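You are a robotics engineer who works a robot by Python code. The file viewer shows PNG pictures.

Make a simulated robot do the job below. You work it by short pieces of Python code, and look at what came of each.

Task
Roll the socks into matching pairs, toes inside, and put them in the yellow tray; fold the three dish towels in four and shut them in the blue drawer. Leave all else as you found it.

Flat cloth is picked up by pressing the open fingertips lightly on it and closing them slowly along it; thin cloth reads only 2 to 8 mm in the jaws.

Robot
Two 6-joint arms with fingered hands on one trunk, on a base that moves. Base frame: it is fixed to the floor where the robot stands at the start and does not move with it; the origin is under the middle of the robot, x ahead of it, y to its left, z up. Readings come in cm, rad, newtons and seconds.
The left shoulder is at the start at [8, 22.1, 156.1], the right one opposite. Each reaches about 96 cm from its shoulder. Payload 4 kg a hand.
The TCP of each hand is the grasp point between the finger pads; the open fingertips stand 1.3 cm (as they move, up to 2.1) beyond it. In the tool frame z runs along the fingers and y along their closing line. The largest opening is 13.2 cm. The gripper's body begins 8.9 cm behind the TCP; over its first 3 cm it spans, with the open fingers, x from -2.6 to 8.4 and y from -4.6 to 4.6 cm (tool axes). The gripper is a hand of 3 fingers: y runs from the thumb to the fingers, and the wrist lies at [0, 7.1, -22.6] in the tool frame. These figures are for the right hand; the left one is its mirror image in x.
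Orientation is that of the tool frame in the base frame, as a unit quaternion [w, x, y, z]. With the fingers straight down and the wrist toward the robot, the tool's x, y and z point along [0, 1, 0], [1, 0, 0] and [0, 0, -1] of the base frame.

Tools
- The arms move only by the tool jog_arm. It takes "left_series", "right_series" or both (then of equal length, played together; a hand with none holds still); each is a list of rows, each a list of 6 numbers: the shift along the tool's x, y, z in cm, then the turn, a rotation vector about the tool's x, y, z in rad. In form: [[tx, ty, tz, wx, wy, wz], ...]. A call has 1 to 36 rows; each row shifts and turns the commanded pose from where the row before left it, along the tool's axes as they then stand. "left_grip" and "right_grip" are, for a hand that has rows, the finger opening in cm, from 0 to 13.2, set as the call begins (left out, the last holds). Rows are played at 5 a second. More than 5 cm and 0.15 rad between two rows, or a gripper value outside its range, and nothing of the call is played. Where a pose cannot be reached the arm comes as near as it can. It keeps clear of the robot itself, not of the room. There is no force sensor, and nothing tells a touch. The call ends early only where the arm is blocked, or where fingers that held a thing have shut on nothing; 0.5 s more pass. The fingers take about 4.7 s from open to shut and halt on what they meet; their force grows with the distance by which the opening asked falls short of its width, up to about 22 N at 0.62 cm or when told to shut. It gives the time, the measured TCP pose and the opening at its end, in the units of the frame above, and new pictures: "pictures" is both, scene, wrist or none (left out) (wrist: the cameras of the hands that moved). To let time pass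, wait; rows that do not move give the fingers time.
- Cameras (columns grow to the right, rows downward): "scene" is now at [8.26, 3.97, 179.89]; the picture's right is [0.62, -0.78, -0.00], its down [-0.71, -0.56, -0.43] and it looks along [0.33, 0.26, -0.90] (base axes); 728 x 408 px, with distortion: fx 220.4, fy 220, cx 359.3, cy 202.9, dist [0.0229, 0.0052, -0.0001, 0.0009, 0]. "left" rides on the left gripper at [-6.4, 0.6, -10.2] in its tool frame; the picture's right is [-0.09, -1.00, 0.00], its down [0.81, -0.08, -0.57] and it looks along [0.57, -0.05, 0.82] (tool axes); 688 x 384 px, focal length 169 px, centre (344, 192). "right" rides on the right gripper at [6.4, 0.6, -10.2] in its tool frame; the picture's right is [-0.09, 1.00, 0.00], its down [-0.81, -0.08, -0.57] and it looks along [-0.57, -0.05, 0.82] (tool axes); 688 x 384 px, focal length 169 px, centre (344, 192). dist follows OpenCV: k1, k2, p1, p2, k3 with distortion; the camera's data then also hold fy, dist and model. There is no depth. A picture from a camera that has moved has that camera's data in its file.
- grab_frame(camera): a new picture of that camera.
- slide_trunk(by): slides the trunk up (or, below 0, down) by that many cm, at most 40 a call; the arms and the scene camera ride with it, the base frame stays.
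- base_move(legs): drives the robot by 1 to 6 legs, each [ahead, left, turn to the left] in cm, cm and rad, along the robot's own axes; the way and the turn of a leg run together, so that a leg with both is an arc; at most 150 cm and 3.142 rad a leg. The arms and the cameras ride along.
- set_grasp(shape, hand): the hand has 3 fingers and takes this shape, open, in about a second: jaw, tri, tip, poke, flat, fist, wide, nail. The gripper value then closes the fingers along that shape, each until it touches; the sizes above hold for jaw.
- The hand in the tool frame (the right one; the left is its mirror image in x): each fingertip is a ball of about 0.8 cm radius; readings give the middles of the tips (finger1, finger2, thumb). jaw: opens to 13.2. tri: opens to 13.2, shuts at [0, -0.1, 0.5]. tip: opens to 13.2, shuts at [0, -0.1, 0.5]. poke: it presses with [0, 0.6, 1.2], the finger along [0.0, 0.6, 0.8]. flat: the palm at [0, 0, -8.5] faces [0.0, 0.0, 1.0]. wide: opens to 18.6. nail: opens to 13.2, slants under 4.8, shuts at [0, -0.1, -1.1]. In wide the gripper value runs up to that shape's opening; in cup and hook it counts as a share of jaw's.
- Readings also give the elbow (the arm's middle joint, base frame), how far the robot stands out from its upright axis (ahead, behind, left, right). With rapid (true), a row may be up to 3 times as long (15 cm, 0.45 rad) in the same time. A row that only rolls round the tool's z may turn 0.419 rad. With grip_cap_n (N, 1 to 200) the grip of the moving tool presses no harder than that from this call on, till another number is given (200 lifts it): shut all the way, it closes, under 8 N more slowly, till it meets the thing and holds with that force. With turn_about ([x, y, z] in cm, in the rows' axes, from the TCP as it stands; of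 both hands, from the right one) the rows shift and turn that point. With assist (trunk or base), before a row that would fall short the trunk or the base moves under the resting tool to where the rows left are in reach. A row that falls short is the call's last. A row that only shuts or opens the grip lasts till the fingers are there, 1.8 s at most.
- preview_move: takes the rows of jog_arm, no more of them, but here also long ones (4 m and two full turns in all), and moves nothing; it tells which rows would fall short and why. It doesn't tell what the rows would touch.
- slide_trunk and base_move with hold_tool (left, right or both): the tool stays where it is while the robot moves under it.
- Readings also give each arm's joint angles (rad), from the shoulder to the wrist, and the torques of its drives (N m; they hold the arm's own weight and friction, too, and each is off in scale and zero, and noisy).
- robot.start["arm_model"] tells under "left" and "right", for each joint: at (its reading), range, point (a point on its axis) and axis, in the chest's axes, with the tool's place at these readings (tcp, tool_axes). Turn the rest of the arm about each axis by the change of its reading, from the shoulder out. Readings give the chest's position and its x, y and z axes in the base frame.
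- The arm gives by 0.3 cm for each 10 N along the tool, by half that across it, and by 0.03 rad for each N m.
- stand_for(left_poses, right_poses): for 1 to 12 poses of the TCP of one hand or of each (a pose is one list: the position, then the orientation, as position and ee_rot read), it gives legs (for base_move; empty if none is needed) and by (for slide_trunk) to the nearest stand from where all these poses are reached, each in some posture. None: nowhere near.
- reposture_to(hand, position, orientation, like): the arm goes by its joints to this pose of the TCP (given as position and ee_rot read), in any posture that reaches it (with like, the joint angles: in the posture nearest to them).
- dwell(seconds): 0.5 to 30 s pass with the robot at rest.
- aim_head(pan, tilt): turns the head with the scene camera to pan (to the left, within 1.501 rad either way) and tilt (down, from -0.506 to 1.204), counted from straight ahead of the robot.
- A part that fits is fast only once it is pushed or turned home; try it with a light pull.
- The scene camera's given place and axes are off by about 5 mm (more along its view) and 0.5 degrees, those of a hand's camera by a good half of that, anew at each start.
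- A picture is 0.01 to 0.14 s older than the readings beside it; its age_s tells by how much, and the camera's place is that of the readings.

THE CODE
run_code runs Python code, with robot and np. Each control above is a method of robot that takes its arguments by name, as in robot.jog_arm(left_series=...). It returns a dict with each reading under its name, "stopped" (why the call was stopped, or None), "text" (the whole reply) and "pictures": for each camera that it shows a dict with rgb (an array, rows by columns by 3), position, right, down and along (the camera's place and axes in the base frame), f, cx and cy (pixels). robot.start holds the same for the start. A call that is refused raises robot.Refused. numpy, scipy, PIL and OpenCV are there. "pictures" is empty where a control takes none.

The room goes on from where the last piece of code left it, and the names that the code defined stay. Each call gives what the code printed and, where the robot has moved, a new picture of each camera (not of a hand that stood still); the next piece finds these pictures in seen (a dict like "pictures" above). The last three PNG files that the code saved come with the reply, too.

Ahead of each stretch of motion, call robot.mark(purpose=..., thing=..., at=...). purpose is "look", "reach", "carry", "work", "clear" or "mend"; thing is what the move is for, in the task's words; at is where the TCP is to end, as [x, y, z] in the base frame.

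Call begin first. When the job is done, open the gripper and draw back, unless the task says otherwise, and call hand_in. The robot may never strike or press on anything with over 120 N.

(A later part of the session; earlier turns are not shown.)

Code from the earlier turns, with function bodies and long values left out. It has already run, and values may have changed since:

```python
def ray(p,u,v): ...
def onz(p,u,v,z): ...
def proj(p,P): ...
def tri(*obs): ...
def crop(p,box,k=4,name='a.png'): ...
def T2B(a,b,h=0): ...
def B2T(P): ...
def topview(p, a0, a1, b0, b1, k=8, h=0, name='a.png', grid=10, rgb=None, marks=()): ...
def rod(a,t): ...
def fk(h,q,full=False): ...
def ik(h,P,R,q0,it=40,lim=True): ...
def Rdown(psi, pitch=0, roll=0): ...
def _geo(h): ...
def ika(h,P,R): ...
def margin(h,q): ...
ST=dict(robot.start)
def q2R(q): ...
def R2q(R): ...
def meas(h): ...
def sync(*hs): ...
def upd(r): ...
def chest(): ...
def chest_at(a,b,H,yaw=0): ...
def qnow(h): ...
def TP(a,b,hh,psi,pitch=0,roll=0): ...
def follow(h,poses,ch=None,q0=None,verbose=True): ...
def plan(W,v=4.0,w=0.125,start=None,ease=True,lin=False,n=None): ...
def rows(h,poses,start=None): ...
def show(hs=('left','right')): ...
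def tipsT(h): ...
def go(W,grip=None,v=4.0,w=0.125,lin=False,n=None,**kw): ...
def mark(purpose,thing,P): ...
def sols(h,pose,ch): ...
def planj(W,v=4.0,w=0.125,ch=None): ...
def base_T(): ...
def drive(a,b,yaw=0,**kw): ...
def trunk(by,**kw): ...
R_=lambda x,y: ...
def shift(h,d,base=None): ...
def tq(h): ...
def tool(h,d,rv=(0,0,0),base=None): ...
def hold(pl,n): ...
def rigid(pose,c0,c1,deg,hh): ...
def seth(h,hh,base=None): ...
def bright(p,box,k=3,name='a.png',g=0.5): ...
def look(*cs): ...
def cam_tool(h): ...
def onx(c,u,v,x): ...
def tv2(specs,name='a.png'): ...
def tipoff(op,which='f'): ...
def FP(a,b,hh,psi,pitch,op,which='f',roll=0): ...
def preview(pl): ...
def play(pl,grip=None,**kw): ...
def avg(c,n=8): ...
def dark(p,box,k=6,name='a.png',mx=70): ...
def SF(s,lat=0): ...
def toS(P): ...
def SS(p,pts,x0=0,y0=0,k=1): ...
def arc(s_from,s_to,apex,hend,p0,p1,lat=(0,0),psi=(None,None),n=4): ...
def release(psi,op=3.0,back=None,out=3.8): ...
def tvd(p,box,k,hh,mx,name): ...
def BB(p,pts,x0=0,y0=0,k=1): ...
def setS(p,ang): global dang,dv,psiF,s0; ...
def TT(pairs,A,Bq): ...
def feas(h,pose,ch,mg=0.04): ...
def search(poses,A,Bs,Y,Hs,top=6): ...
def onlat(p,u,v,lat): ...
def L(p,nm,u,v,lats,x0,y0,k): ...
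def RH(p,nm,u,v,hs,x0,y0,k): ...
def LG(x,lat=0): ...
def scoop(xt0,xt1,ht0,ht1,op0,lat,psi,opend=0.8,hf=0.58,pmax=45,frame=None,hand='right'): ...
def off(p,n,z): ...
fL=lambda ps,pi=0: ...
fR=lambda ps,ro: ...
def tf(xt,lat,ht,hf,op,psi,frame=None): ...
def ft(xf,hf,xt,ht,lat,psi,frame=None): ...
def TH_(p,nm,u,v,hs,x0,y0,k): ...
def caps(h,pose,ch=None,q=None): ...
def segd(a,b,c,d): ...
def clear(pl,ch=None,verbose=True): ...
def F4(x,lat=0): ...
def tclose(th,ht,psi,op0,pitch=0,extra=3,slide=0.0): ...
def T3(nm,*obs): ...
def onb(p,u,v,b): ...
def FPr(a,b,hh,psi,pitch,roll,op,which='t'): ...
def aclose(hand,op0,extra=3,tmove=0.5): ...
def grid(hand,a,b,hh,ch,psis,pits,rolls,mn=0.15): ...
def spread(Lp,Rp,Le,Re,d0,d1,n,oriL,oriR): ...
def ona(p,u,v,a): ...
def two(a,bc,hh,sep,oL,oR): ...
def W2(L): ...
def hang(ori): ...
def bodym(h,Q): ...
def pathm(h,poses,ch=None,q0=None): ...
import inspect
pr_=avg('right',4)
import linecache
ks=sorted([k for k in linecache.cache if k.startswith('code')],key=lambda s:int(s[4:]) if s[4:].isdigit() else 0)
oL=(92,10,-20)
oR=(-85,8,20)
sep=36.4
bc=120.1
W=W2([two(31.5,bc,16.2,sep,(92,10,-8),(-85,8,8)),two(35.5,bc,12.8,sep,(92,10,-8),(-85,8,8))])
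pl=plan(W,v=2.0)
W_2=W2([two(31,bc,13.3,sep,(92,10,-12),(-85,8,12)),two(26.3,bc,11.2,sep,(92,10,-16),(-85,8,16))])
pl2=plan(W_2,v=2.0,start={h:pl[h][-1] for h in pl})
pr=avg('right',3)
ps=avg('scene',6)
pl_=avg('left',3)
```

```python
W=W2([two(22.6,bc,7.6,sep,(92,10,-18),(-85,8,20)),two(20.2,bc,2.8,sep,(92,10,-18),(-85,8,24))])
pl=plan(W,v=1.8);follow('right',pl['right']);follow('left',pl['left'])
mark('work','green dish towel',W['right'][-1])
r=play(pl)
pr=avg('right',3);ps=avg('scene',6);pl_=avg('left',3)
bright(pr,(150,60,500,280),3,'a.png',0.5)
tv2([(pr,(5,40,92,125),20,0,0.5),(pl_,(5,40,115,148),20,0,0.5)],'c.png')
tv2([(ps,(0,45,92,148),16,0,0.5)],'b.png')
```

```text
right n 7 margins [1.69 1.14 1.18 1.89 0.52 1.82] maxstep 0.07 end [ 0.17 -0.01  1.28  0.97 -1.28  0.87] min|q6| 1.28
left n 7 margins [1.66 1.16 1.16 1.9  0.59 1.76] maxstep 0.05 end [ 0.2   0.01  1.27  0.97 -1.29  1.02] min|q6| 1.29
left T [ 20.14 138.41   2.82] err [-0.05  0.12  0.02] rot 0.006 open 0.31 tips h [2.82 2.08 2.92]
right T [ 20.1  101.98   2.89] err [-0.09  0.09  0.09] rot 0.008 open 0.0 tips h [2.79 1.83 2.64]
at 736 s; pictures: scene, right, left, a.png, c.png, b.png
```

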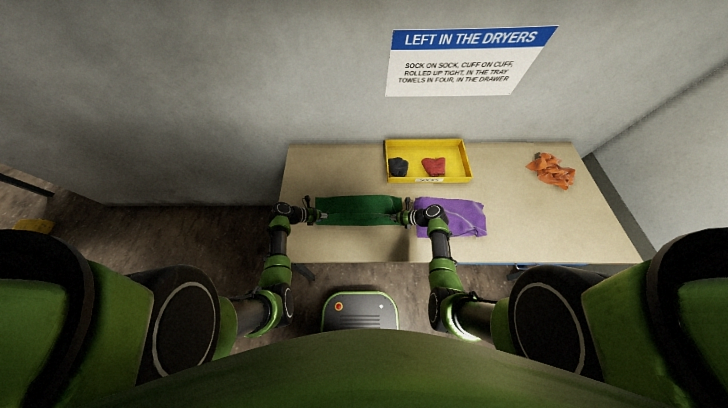

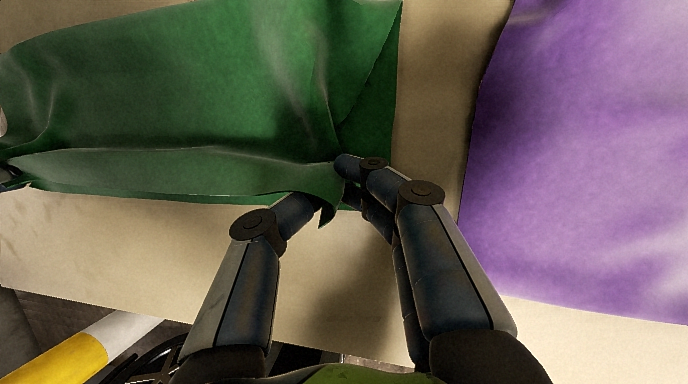

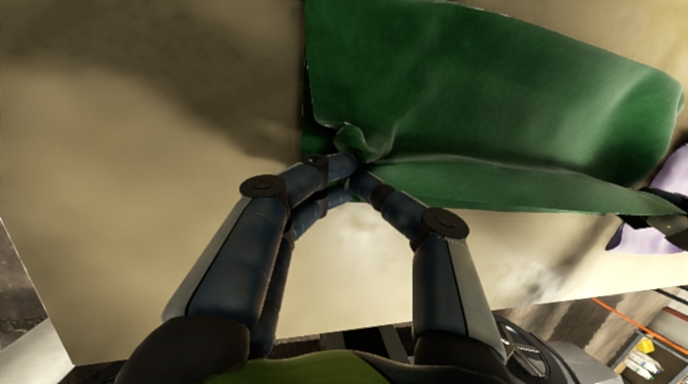

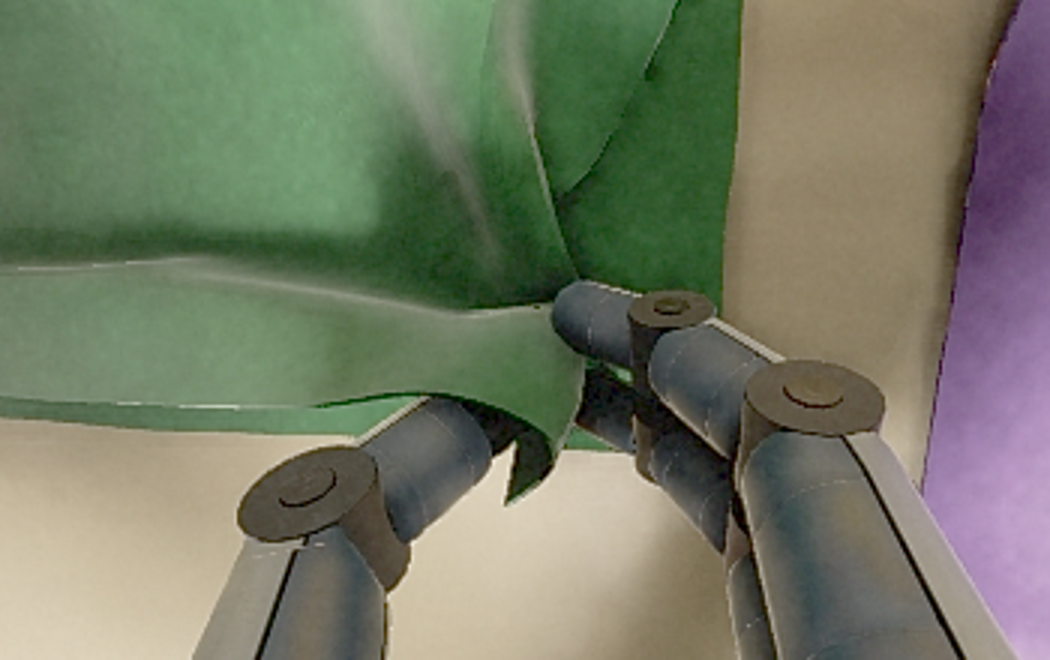

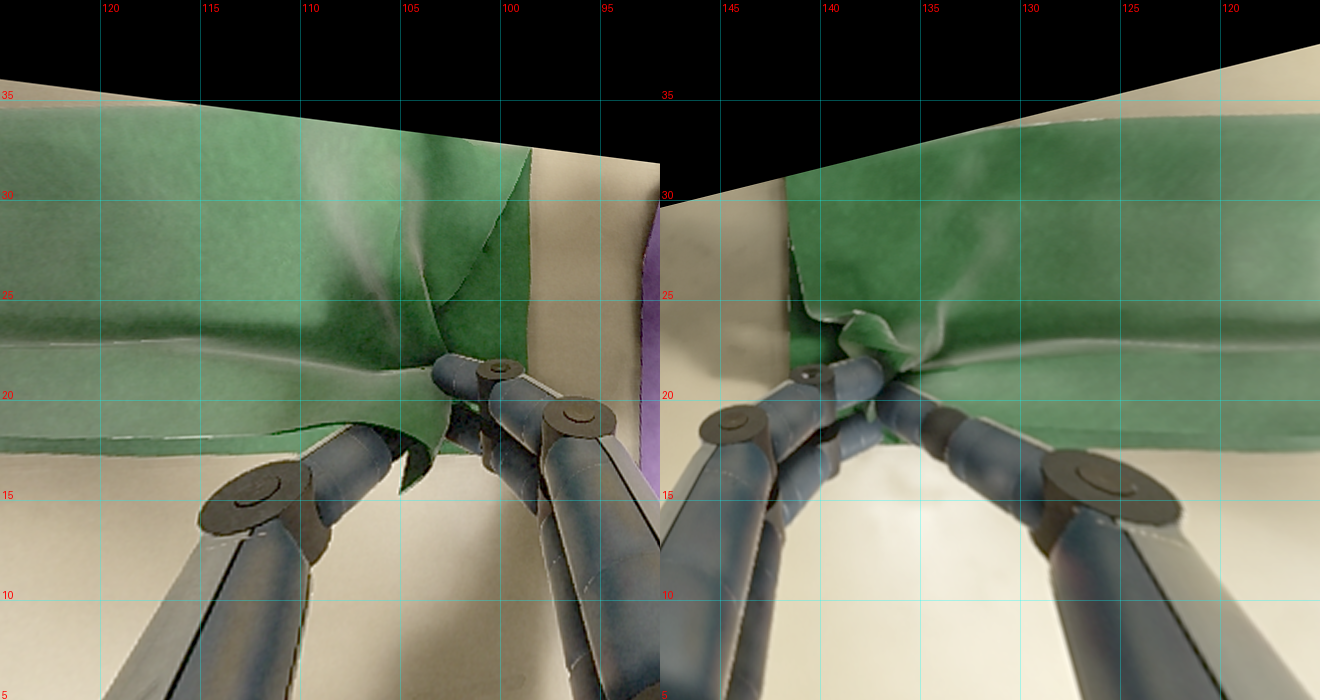

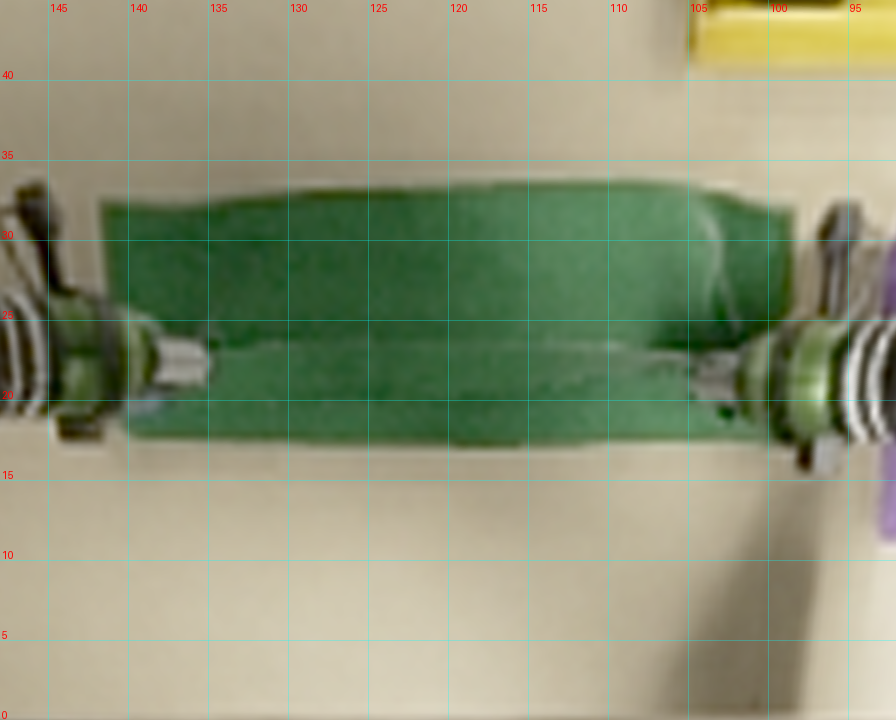

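```python
oLe=(92,10,-18);oRe=(-85,8,24)
Wl=[TP(20.1,139.3,2.8,*oLe),TP(20,140.2,3.2,*oLe),TP(19.5,140.8,5.5,*oLe),TP(19,141,10,*oLe)]
Wr=[TP(20.0,100.7,2.7,*oRe),TP(19.2,99.2,2.7,*oRe),TP(16,97.8,3.6,*oRe),TP(14.5,97.5,9,*oRe)]
pl=plan({'left':Wl,'right':Wr},v=[0.5,0.6,1.2,2.5]);follow('right',pl['right']);follow('left',pl['left'])
mark('clear','green dish towel',Wr[-1])
r=play(pl,grip={'left':3.5,'right':3.5})
pr=avg('right',3);ps=avg('scene',6);pl_=avg('left',3)
bright(pr,(150,30,500,250),3,'a.png',0.5)
tv2([(pr,(5,40,92,125),20,0,0.5),(pl_,(5,40,115,148),20,0,0.5)],'c.png')
tv2([(ps,(0,45,92,148),16,0,0.5)],'b.png')
```

```text
right n 12 margins [1.52 0.97 0.93 1.89 0.47 2.07] maxstep 0.12 end [ 0.35 -0.18  1.64  0.92 -1.53  0.93] min|q6| 1.29
left n 12 margins [1.58 1.09 1.   1.9  0.52 1.84] maxstep 0.08 end [ 0.28 -0.06  1.56  0.93 -1.48  1.16] min|q6| 1.29
left T [ 18.94 141.15  10.03] err [-0.04  0.15  0.03] rot 0.004 open 3.48 tips h [ 9.34  8.76 10.27]
right T [14.47 97.62  9.16] err [-0.01  0.12  0.16] rot 0.008 open 3.69 tips h [8.78 7.9  9.16]
at 739 s; pictures: scene, right, left, a.png, c.png, b.png
```

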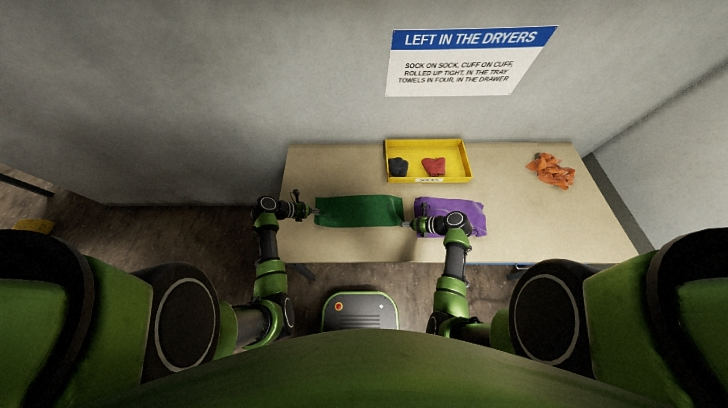

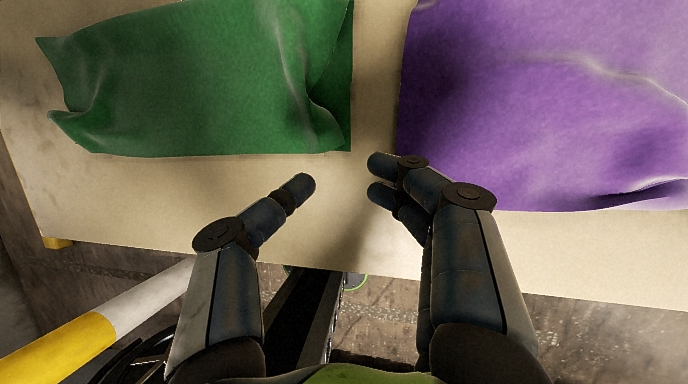

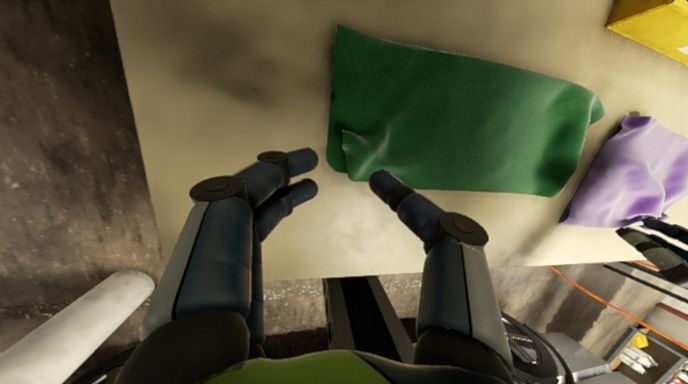

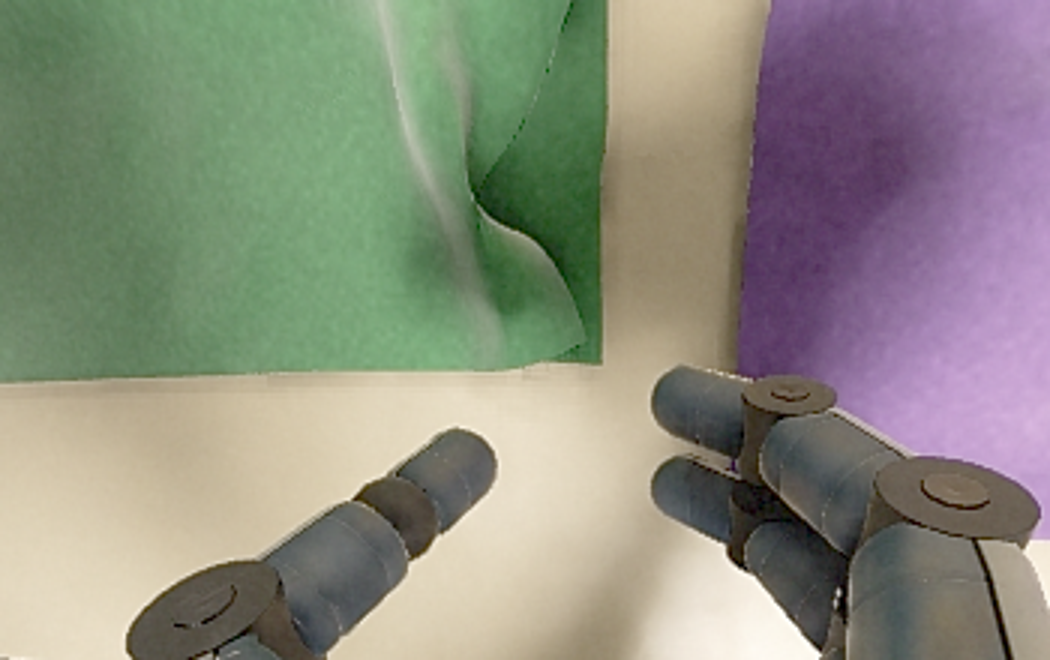

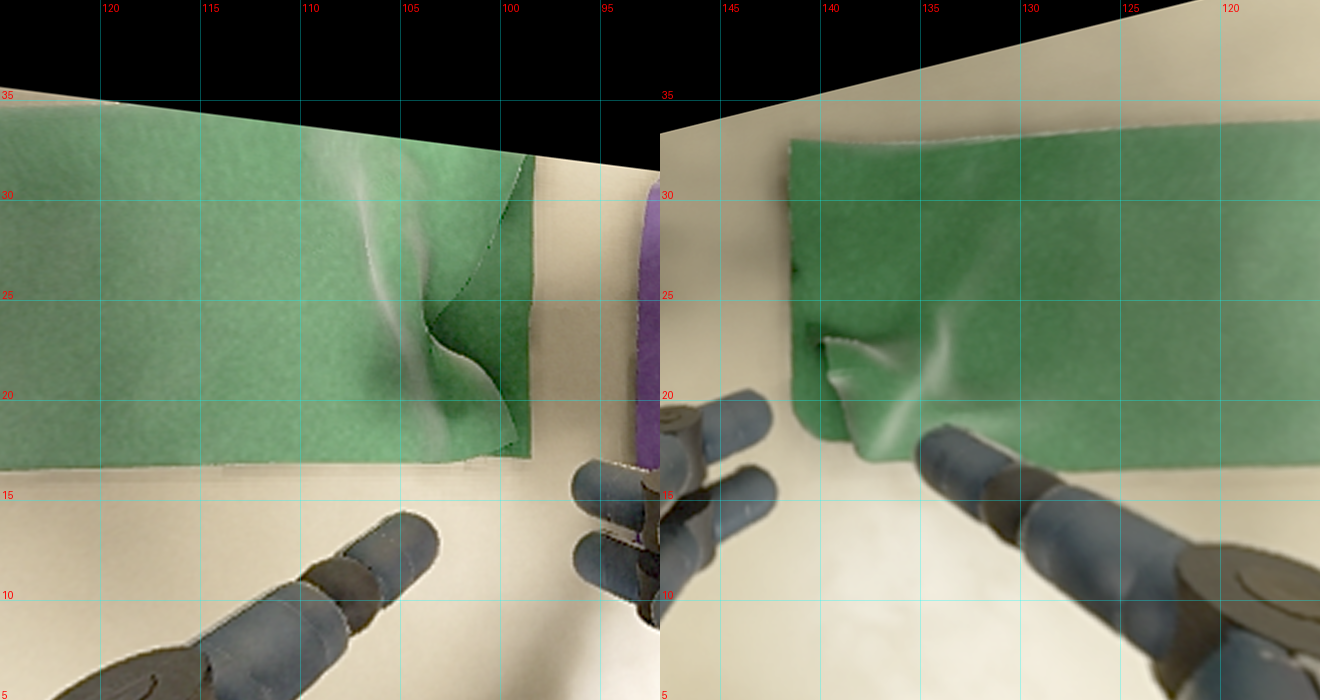

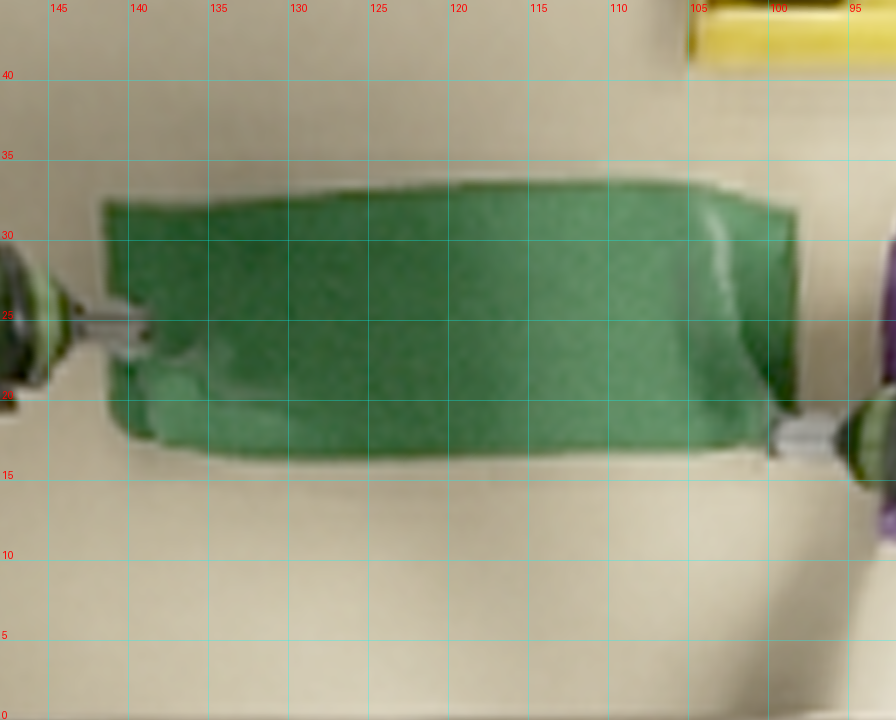

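```python
print(base_T(),ST['chest position']);show()
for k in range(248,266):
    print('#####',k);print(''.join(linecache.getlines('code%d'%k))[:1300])
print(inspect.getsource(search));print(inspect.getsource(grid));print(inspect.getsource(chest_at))
```

```text
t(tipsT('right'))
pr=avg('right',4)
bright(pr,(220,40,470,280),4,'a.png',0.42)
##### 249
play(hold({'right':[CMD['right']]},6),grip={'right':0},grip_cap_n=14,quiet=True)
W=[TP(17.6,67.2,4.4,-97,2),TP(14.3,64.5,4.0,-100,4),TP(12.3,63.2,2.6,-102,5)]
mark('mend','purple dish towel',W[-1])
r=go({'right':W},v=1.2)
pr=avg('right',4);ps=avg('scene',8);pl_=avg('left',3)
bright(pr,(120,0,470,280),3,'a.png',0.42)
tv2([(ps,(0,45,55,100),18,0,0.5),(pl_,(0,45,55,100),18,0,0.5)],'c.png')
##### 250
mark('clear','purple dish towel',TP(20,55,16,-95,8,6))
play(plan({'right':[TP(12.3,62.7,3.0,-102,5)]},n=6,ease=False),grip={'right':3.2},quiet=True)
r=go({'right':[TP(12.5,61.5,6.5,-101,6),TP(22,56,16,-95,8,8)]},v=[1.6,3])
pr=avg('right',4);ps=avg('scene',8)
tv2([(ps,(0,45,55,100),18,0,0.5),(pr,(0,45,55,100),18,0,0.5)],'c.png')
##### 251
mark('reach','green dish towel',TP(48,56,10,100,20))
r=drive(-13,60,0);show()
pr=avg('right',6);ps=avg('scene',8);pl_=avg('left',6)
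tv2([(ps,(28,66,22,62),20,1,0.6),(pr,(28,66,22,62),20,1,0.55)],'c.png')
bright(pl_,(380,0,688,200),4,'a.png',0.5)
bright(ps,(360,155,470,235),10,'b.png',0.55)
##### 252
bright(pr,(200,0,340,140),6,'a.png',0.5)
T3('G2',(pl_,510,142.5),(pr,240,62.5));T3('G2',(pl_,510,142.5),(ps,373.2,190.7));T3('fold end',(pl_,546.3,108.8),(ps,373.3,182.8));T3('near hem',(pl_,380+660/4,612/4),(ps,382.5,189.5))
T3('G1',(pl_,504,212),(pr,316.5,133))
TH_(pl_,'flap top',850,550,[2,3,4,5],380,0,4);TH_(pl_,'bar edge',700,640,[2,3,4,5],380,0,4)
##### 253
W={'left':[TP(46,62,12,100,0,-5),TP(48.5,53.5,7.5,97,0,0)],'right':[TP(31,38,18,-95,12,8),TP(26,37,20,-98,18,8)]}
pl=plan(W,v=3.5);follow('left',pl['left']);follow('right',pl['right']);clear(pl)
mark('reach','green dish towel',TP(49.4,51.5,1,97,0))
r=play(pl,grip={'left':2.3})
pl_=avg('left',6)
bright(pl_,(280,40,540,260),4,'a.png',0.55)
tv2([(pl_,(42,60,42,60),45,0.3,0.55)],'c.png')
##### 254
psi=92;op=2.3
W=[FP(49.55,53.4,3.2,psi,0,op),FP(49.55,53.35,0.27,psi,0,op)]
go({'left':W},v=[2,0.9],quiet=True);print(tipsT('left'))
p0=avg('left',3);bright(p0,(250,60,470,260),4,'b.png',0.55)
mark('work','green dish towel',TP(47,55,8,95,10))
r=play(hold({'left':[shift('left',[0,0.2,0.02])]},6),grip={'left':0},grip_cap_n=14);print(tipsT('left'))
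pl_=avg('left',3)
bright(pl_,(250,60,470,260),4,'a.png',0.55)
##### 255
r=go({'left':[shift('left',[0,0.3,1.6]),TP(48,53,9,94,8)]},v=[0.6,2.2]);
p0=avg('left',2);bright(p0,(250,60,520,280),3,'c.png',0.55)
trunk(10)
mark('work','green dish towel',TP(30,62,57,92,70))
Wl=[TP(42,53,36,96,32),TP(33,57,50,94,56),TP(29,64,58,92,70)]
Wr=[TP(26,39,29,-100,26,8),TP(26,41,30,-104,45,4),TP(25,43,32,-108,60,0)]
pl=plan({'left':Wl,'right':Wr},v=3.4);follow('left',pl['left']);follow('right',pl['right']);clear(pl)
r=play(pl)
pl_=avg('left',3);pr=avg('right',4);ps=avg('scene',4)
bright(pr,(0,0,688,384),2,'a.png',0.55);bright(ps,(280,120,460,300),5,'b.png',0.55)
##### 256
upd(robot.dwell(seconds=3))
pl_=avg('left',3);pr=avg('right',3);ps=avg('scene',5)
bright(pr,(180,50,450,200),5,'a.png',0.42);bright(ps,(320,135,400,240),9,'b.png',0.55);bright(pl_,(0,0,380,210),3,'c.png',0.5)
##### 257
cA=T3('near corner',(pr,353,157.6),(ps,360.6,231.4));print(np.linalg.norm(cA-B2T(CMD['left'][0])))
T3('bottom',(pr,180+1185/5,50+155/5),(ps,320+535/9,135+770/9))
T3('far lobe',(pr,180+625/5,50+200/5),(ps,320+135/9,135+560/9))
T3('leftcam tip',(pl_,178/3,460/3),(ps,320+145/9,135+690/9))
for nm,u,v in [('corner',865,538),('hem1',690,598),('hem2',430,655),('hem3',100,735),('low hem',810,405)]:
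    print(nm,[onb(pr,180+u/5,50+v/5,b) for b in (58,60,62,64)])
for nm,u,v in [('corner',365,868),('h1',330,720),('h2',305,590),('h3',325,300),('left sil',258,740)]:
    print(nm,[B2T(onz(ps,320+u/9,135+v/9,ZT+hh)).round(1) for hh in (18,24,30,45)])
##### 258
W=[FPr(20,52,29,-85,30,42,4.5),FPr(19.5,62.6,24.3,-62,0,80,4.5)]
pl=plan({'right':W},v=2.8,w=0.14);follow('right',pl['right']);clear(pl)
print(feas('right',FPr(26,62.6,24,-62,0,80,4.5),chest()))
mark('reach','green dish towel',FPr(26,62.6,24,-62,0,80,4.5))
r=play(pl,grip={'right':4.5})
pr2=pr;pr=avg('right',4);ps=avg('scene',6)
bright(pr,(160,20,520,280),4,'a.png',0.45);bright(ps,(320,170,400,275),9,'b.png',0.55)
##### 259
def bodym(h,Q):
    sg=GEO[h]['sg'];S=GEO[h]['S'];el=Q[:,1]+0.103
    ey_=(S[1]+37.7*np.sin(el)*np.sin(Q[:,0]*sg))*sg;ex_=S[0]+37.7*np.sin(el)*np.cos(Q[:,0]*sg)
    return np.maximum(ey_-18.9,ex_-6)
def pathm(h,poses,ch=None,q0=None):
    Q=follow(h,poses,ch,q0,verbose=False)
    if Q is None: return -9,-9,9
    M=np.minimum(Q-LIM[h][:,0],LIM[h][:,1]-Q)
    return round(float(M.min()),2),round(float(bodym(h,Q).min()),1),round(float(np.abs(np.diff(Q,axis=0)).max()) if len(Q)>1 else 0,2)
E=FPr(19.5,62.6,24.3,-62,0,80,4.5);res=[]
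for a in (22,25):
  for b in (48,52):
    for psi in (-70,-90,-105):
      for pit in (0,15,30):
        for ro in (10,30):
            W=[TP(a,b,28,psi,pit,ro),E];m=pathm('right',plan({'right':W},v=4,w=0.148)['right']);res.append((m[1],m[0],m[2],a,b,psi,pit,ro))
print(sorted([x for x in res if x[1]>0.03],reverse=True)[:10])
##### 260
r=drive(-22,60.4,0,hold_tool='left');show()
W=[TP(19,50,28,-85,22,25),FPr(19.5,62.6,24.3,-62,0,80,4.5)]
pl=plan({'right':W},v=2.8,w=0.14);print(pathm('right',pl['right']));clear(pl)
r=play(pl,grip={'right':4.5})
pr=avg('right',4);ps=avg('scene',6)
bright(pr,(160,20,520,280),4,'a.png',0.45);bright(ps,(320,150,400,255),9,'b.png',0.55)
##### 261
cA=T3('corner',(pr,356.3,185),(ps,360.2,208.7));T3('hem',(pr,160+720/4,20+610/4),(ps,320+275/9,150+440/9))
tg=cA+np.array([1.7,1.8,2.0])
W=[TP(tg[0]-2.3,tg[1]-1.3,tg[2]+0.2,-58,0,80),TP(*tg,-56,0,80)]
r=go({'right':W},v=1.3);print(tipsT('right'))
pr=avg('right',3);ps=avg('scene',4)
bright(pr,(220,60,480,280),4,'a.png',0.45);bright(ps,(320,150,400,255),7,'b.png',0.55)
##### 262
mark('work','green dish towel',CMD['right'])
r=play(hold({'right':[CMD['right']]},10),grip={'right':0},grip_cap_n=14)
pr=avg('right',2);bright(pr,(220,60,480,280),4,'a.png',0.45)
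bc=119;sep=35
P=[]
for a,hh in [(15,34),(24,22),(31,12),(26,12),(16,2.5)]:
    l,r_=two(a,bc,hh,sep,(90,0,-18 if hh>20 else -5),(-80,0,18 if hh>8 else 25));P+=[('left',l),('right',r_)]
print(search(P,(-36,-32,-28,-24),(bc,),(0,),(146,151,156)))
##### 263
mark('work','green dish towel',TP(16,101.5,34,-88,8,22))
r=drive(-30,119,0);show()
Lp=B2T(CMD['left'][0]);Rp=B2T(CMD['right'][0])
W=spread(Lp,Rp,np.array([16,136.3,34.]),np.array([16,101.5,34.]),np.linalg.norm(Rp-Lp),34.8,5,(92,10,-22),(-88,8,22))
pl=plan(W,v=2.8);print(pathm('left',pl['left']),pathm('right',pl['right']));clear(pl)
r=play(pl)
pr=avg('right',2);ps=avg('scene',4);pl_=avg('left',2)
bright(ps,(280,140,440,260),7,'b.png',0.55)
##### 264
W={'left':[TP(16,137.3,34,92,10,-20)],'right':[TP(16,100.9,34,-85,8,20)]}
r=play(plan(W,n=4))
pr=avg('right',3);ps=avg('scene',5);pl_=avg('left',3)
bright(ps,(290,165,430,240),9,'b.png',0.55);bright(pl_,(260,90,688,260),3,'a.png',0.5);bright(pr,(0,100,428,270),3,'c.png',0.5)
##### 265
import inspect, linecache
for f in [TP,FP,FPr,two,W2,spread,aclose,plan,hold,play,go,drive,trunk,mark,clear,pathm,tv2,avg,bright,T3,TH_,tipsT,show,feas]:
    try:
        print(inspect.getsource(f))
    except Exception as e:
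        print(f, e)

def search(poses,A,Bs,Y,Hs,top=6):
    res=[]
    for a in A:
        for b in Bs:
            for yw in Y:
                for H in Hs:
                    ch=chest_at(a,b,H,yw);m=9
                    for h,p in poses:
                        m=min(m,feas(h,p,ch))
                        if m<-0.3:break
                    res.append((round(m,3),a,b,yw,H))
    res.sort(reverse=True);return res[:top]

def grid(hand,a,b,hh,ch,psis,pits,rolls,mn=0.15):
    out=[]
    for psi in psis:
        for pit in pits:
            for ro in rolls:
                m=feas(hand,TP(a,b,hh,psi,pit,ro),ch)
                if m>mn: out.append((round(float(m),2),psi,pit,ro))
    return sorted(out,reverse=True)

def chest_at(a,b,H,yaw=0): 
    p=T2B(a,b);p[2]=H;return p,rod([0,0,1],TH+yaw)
at 739 s; pictures: none, as the robot has not moved
```

```python
print(base_T(),ST['chest position'],ST.get('reach') );print([ (k,v) for k,v in ST.items() if 'stand' in k or 'elbow' in k or 'out' in k])
mark('reach','orange dish towel',TP(38,20,8,90,0))
r=drive(-18,36,0);show()
pr=avg('right',6);ps=avg('scene',8);pl_=avg('left',6)
tv2([(ps,(28,66,0,40),20,1,0.7),(pr,(28,66,0,40),20,1,0.7)],'c.png')
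bright(pl_,(380,0,688,200),4,'a.png',0.7)
bright(ps,(350,140,470,235),10,'b.png',0.8)
```

```text
(np.float64(-30.51014619981894), np.float64(119.44057258262652), 0.0010000000000000009) [35.69, 110.78, 156.1] None
[('left_elbow', [47.6, 132.0, 118.5]), ('right_elbow', [37.8, 89.4, 118.6]), ('stands out', [54.0, 29.0, 39.0, 39.0]), ("left joints allow a turn about the tool's z of", [4.538, -1.396]), ("right joints allow a turn about the tool's z of", [1.571, -4.189]), ('right hand out of reach, approached as far as the arm can', "row 3 (row 3: the arm would meet the robot's body; short by 0.4 cm and 0.07 rad)")]
base [-17.77  36.5    0.01]
left T [31.4  58.81 10.04] err [0. 0. 0.] rot 0.000 open 3.48 tips h [ 9.34  8.76 10.29]
right T [27.4  15.28  9.13] err [0. 0. 0.] rot 0.000 open 3.69 tips h [8.75 7.87 9.13]
at 744 s; pictures: scene, right, left, c.png, a.png, b.png
```

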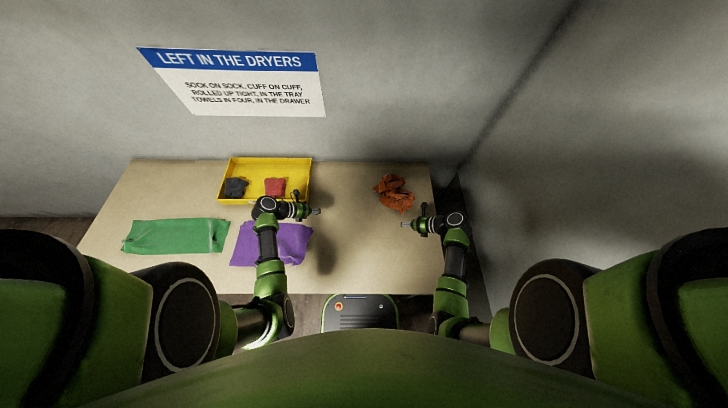

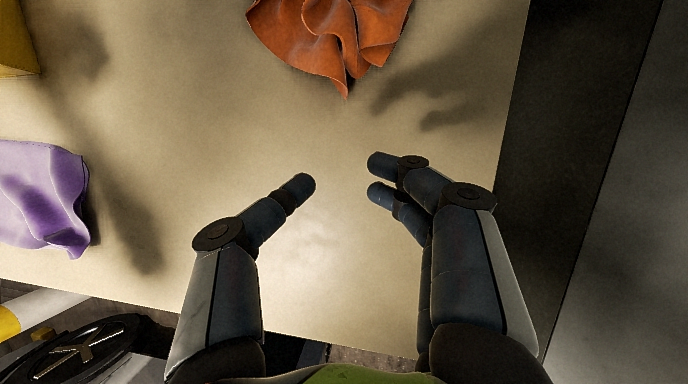

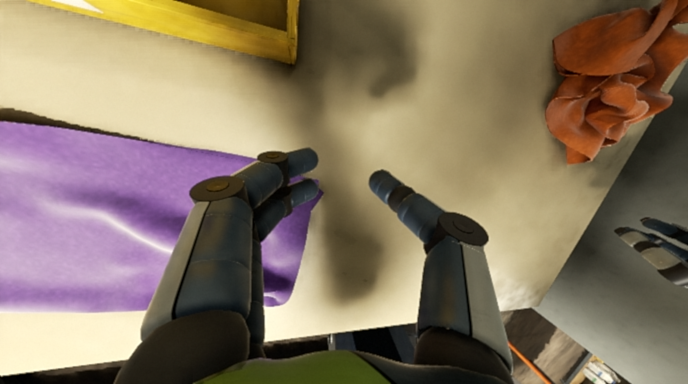

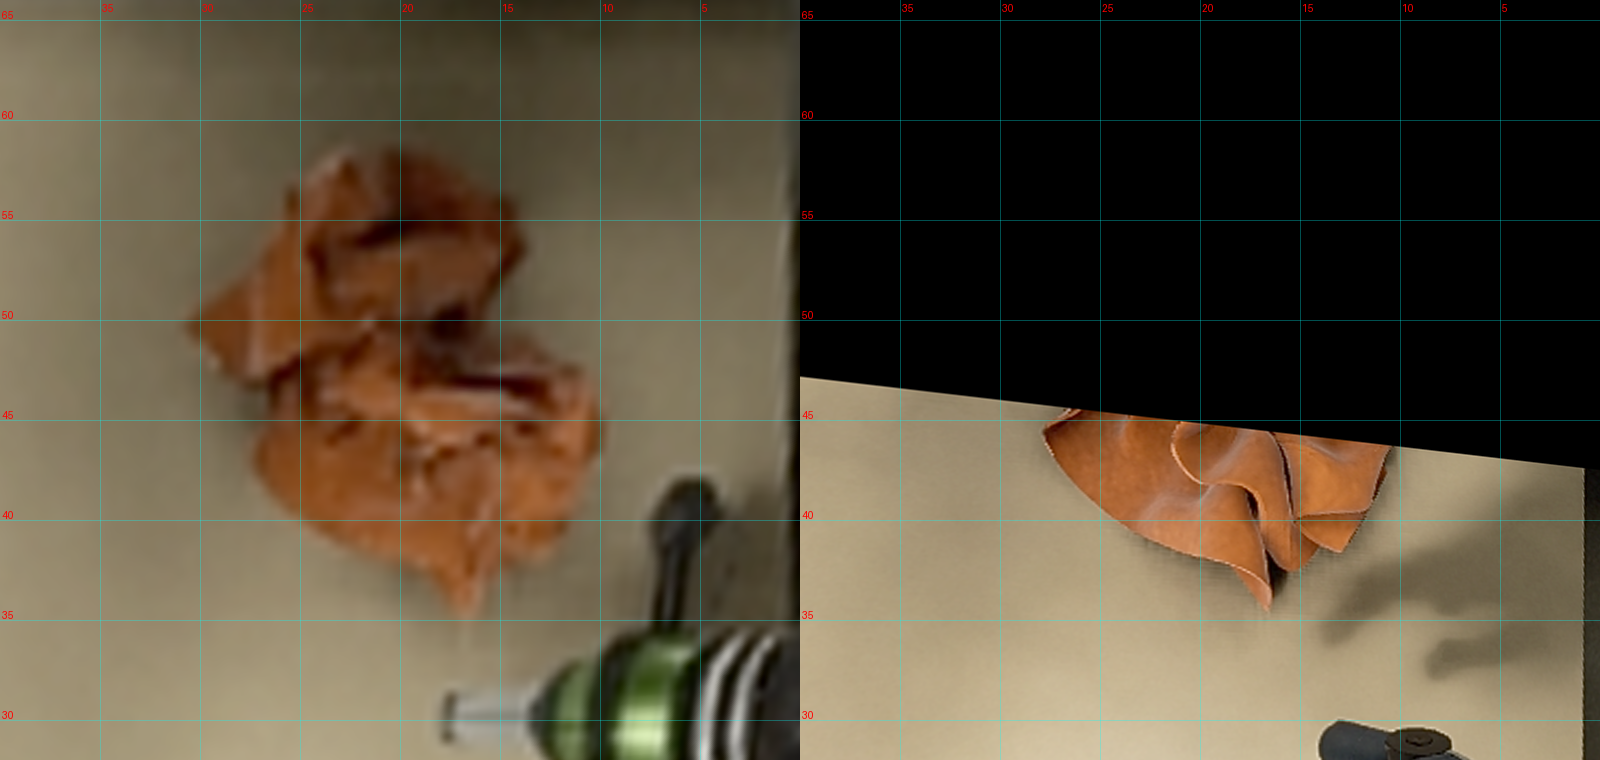

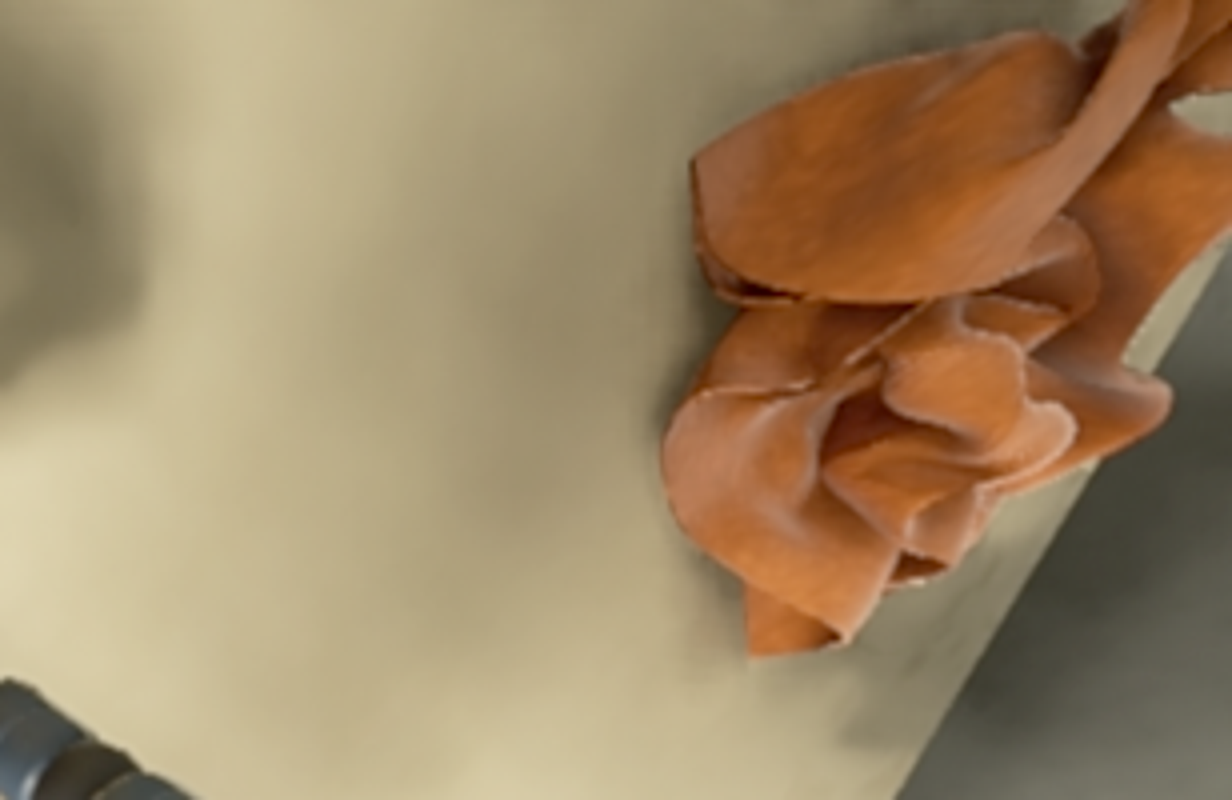

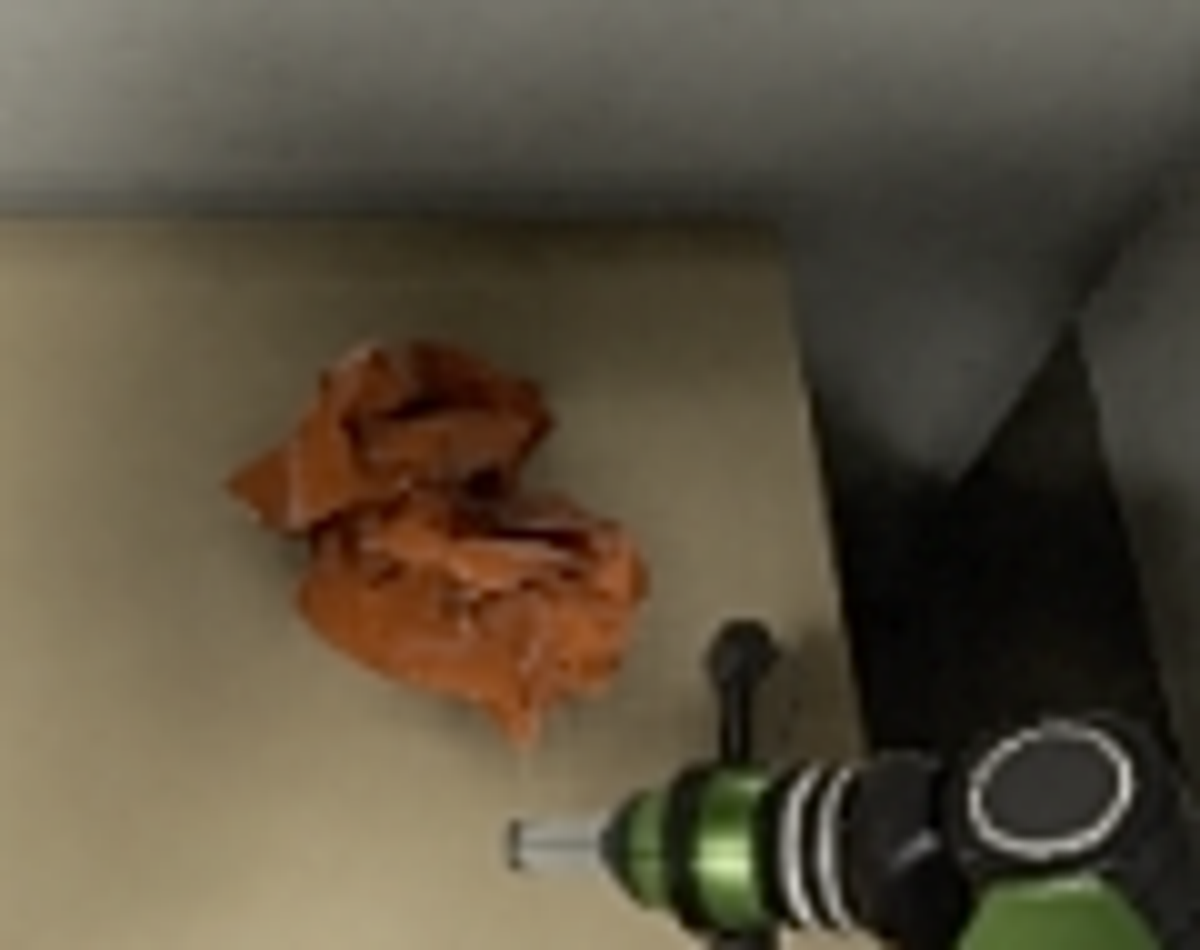

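```python
bright(pr,(235,0,425,110),7,'a.png',0.6)
bright(pl_,(530,80,660,180),9,'b.png',0.65)
T3('tip',(pr,346.3,99.5),(pl_,380+750/4,657/4));T3('tip',(pr,346.3,99.5),(ps,350+522/10,140+748/10))
T3('fold',(pr,346,87),(pl_,380+845/4,642/4))
```

```text
tip [35.6 16.7  0.2] [0.05 0.05]
tip [35.4 16.5  0.4] [0.24 0.24]
fold [36.4 16.3  2.3] [0.19 0.19]
at 744 s; pictures: a.png, b.png
```

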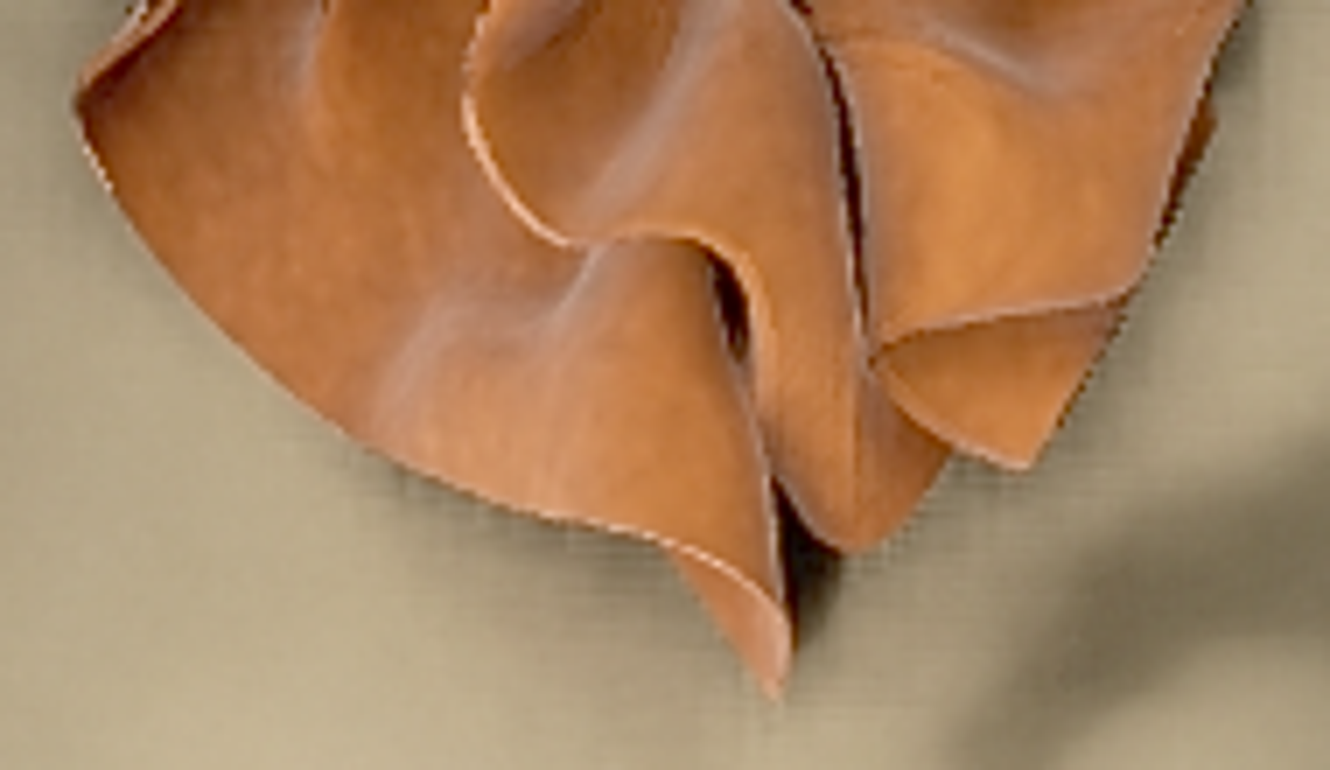

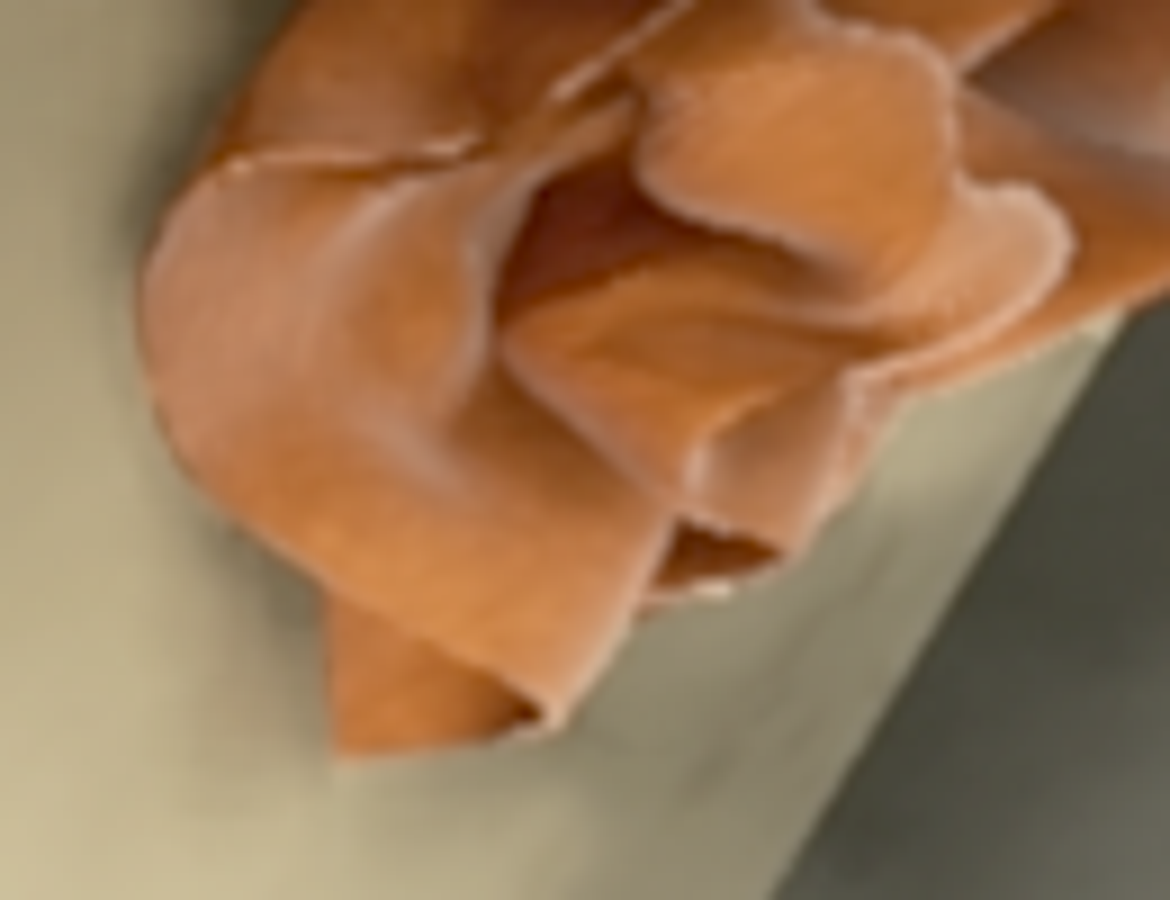

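```python
for ro in (25,35,45):
    print(ro,[round(float(feas('right',TP(37,17,1.5,psi,pit,ro),chest())),2) for psi in (-90,-100,-110) for pit in (0,10)])
W={'right':[TP(30,17,5.5,-93,5,32),TP(33.3,17.5,2.4,-98,2,38)]}
pl=plan(W,v=2.0);print(pathm('right',pl['right']))
mark('reach','orange dish towel',TP(37,17,1.5,-98,2,38))
r=play(pl,grip={'right':2.7});print(tipsT('right'))
pr=avg('right',5);pl_=avg('left',5)
bright(pr,(220,40,470,240),5,'a.png',0.6)
bright(pl_,(510,80,688,220),7,'b.png',0.65)
```

```text
25 [0.73, 0.63, 0.66, 0.7, 0.55, 0.55]
35 [0.54, 0.65, 0.41, 0.48, 0.34, 0.34]
45 [0.38, 0.54, 0.33, 0.35, 0.19, 0.32]
(0.56, 2.2, 0.16)
right T [33.26 17.42  2.36] err [-0.05 -0.07 -0.04] rot 0.002 open 2.68 tips h [2.65 1.13 2.11]
[[34.23 15.09  2.65]
 [32.35 15.46  1.13]
 [33.82 19.66  2.11]]
at 746 s; pictures: scene, right, a.png, b.png
```

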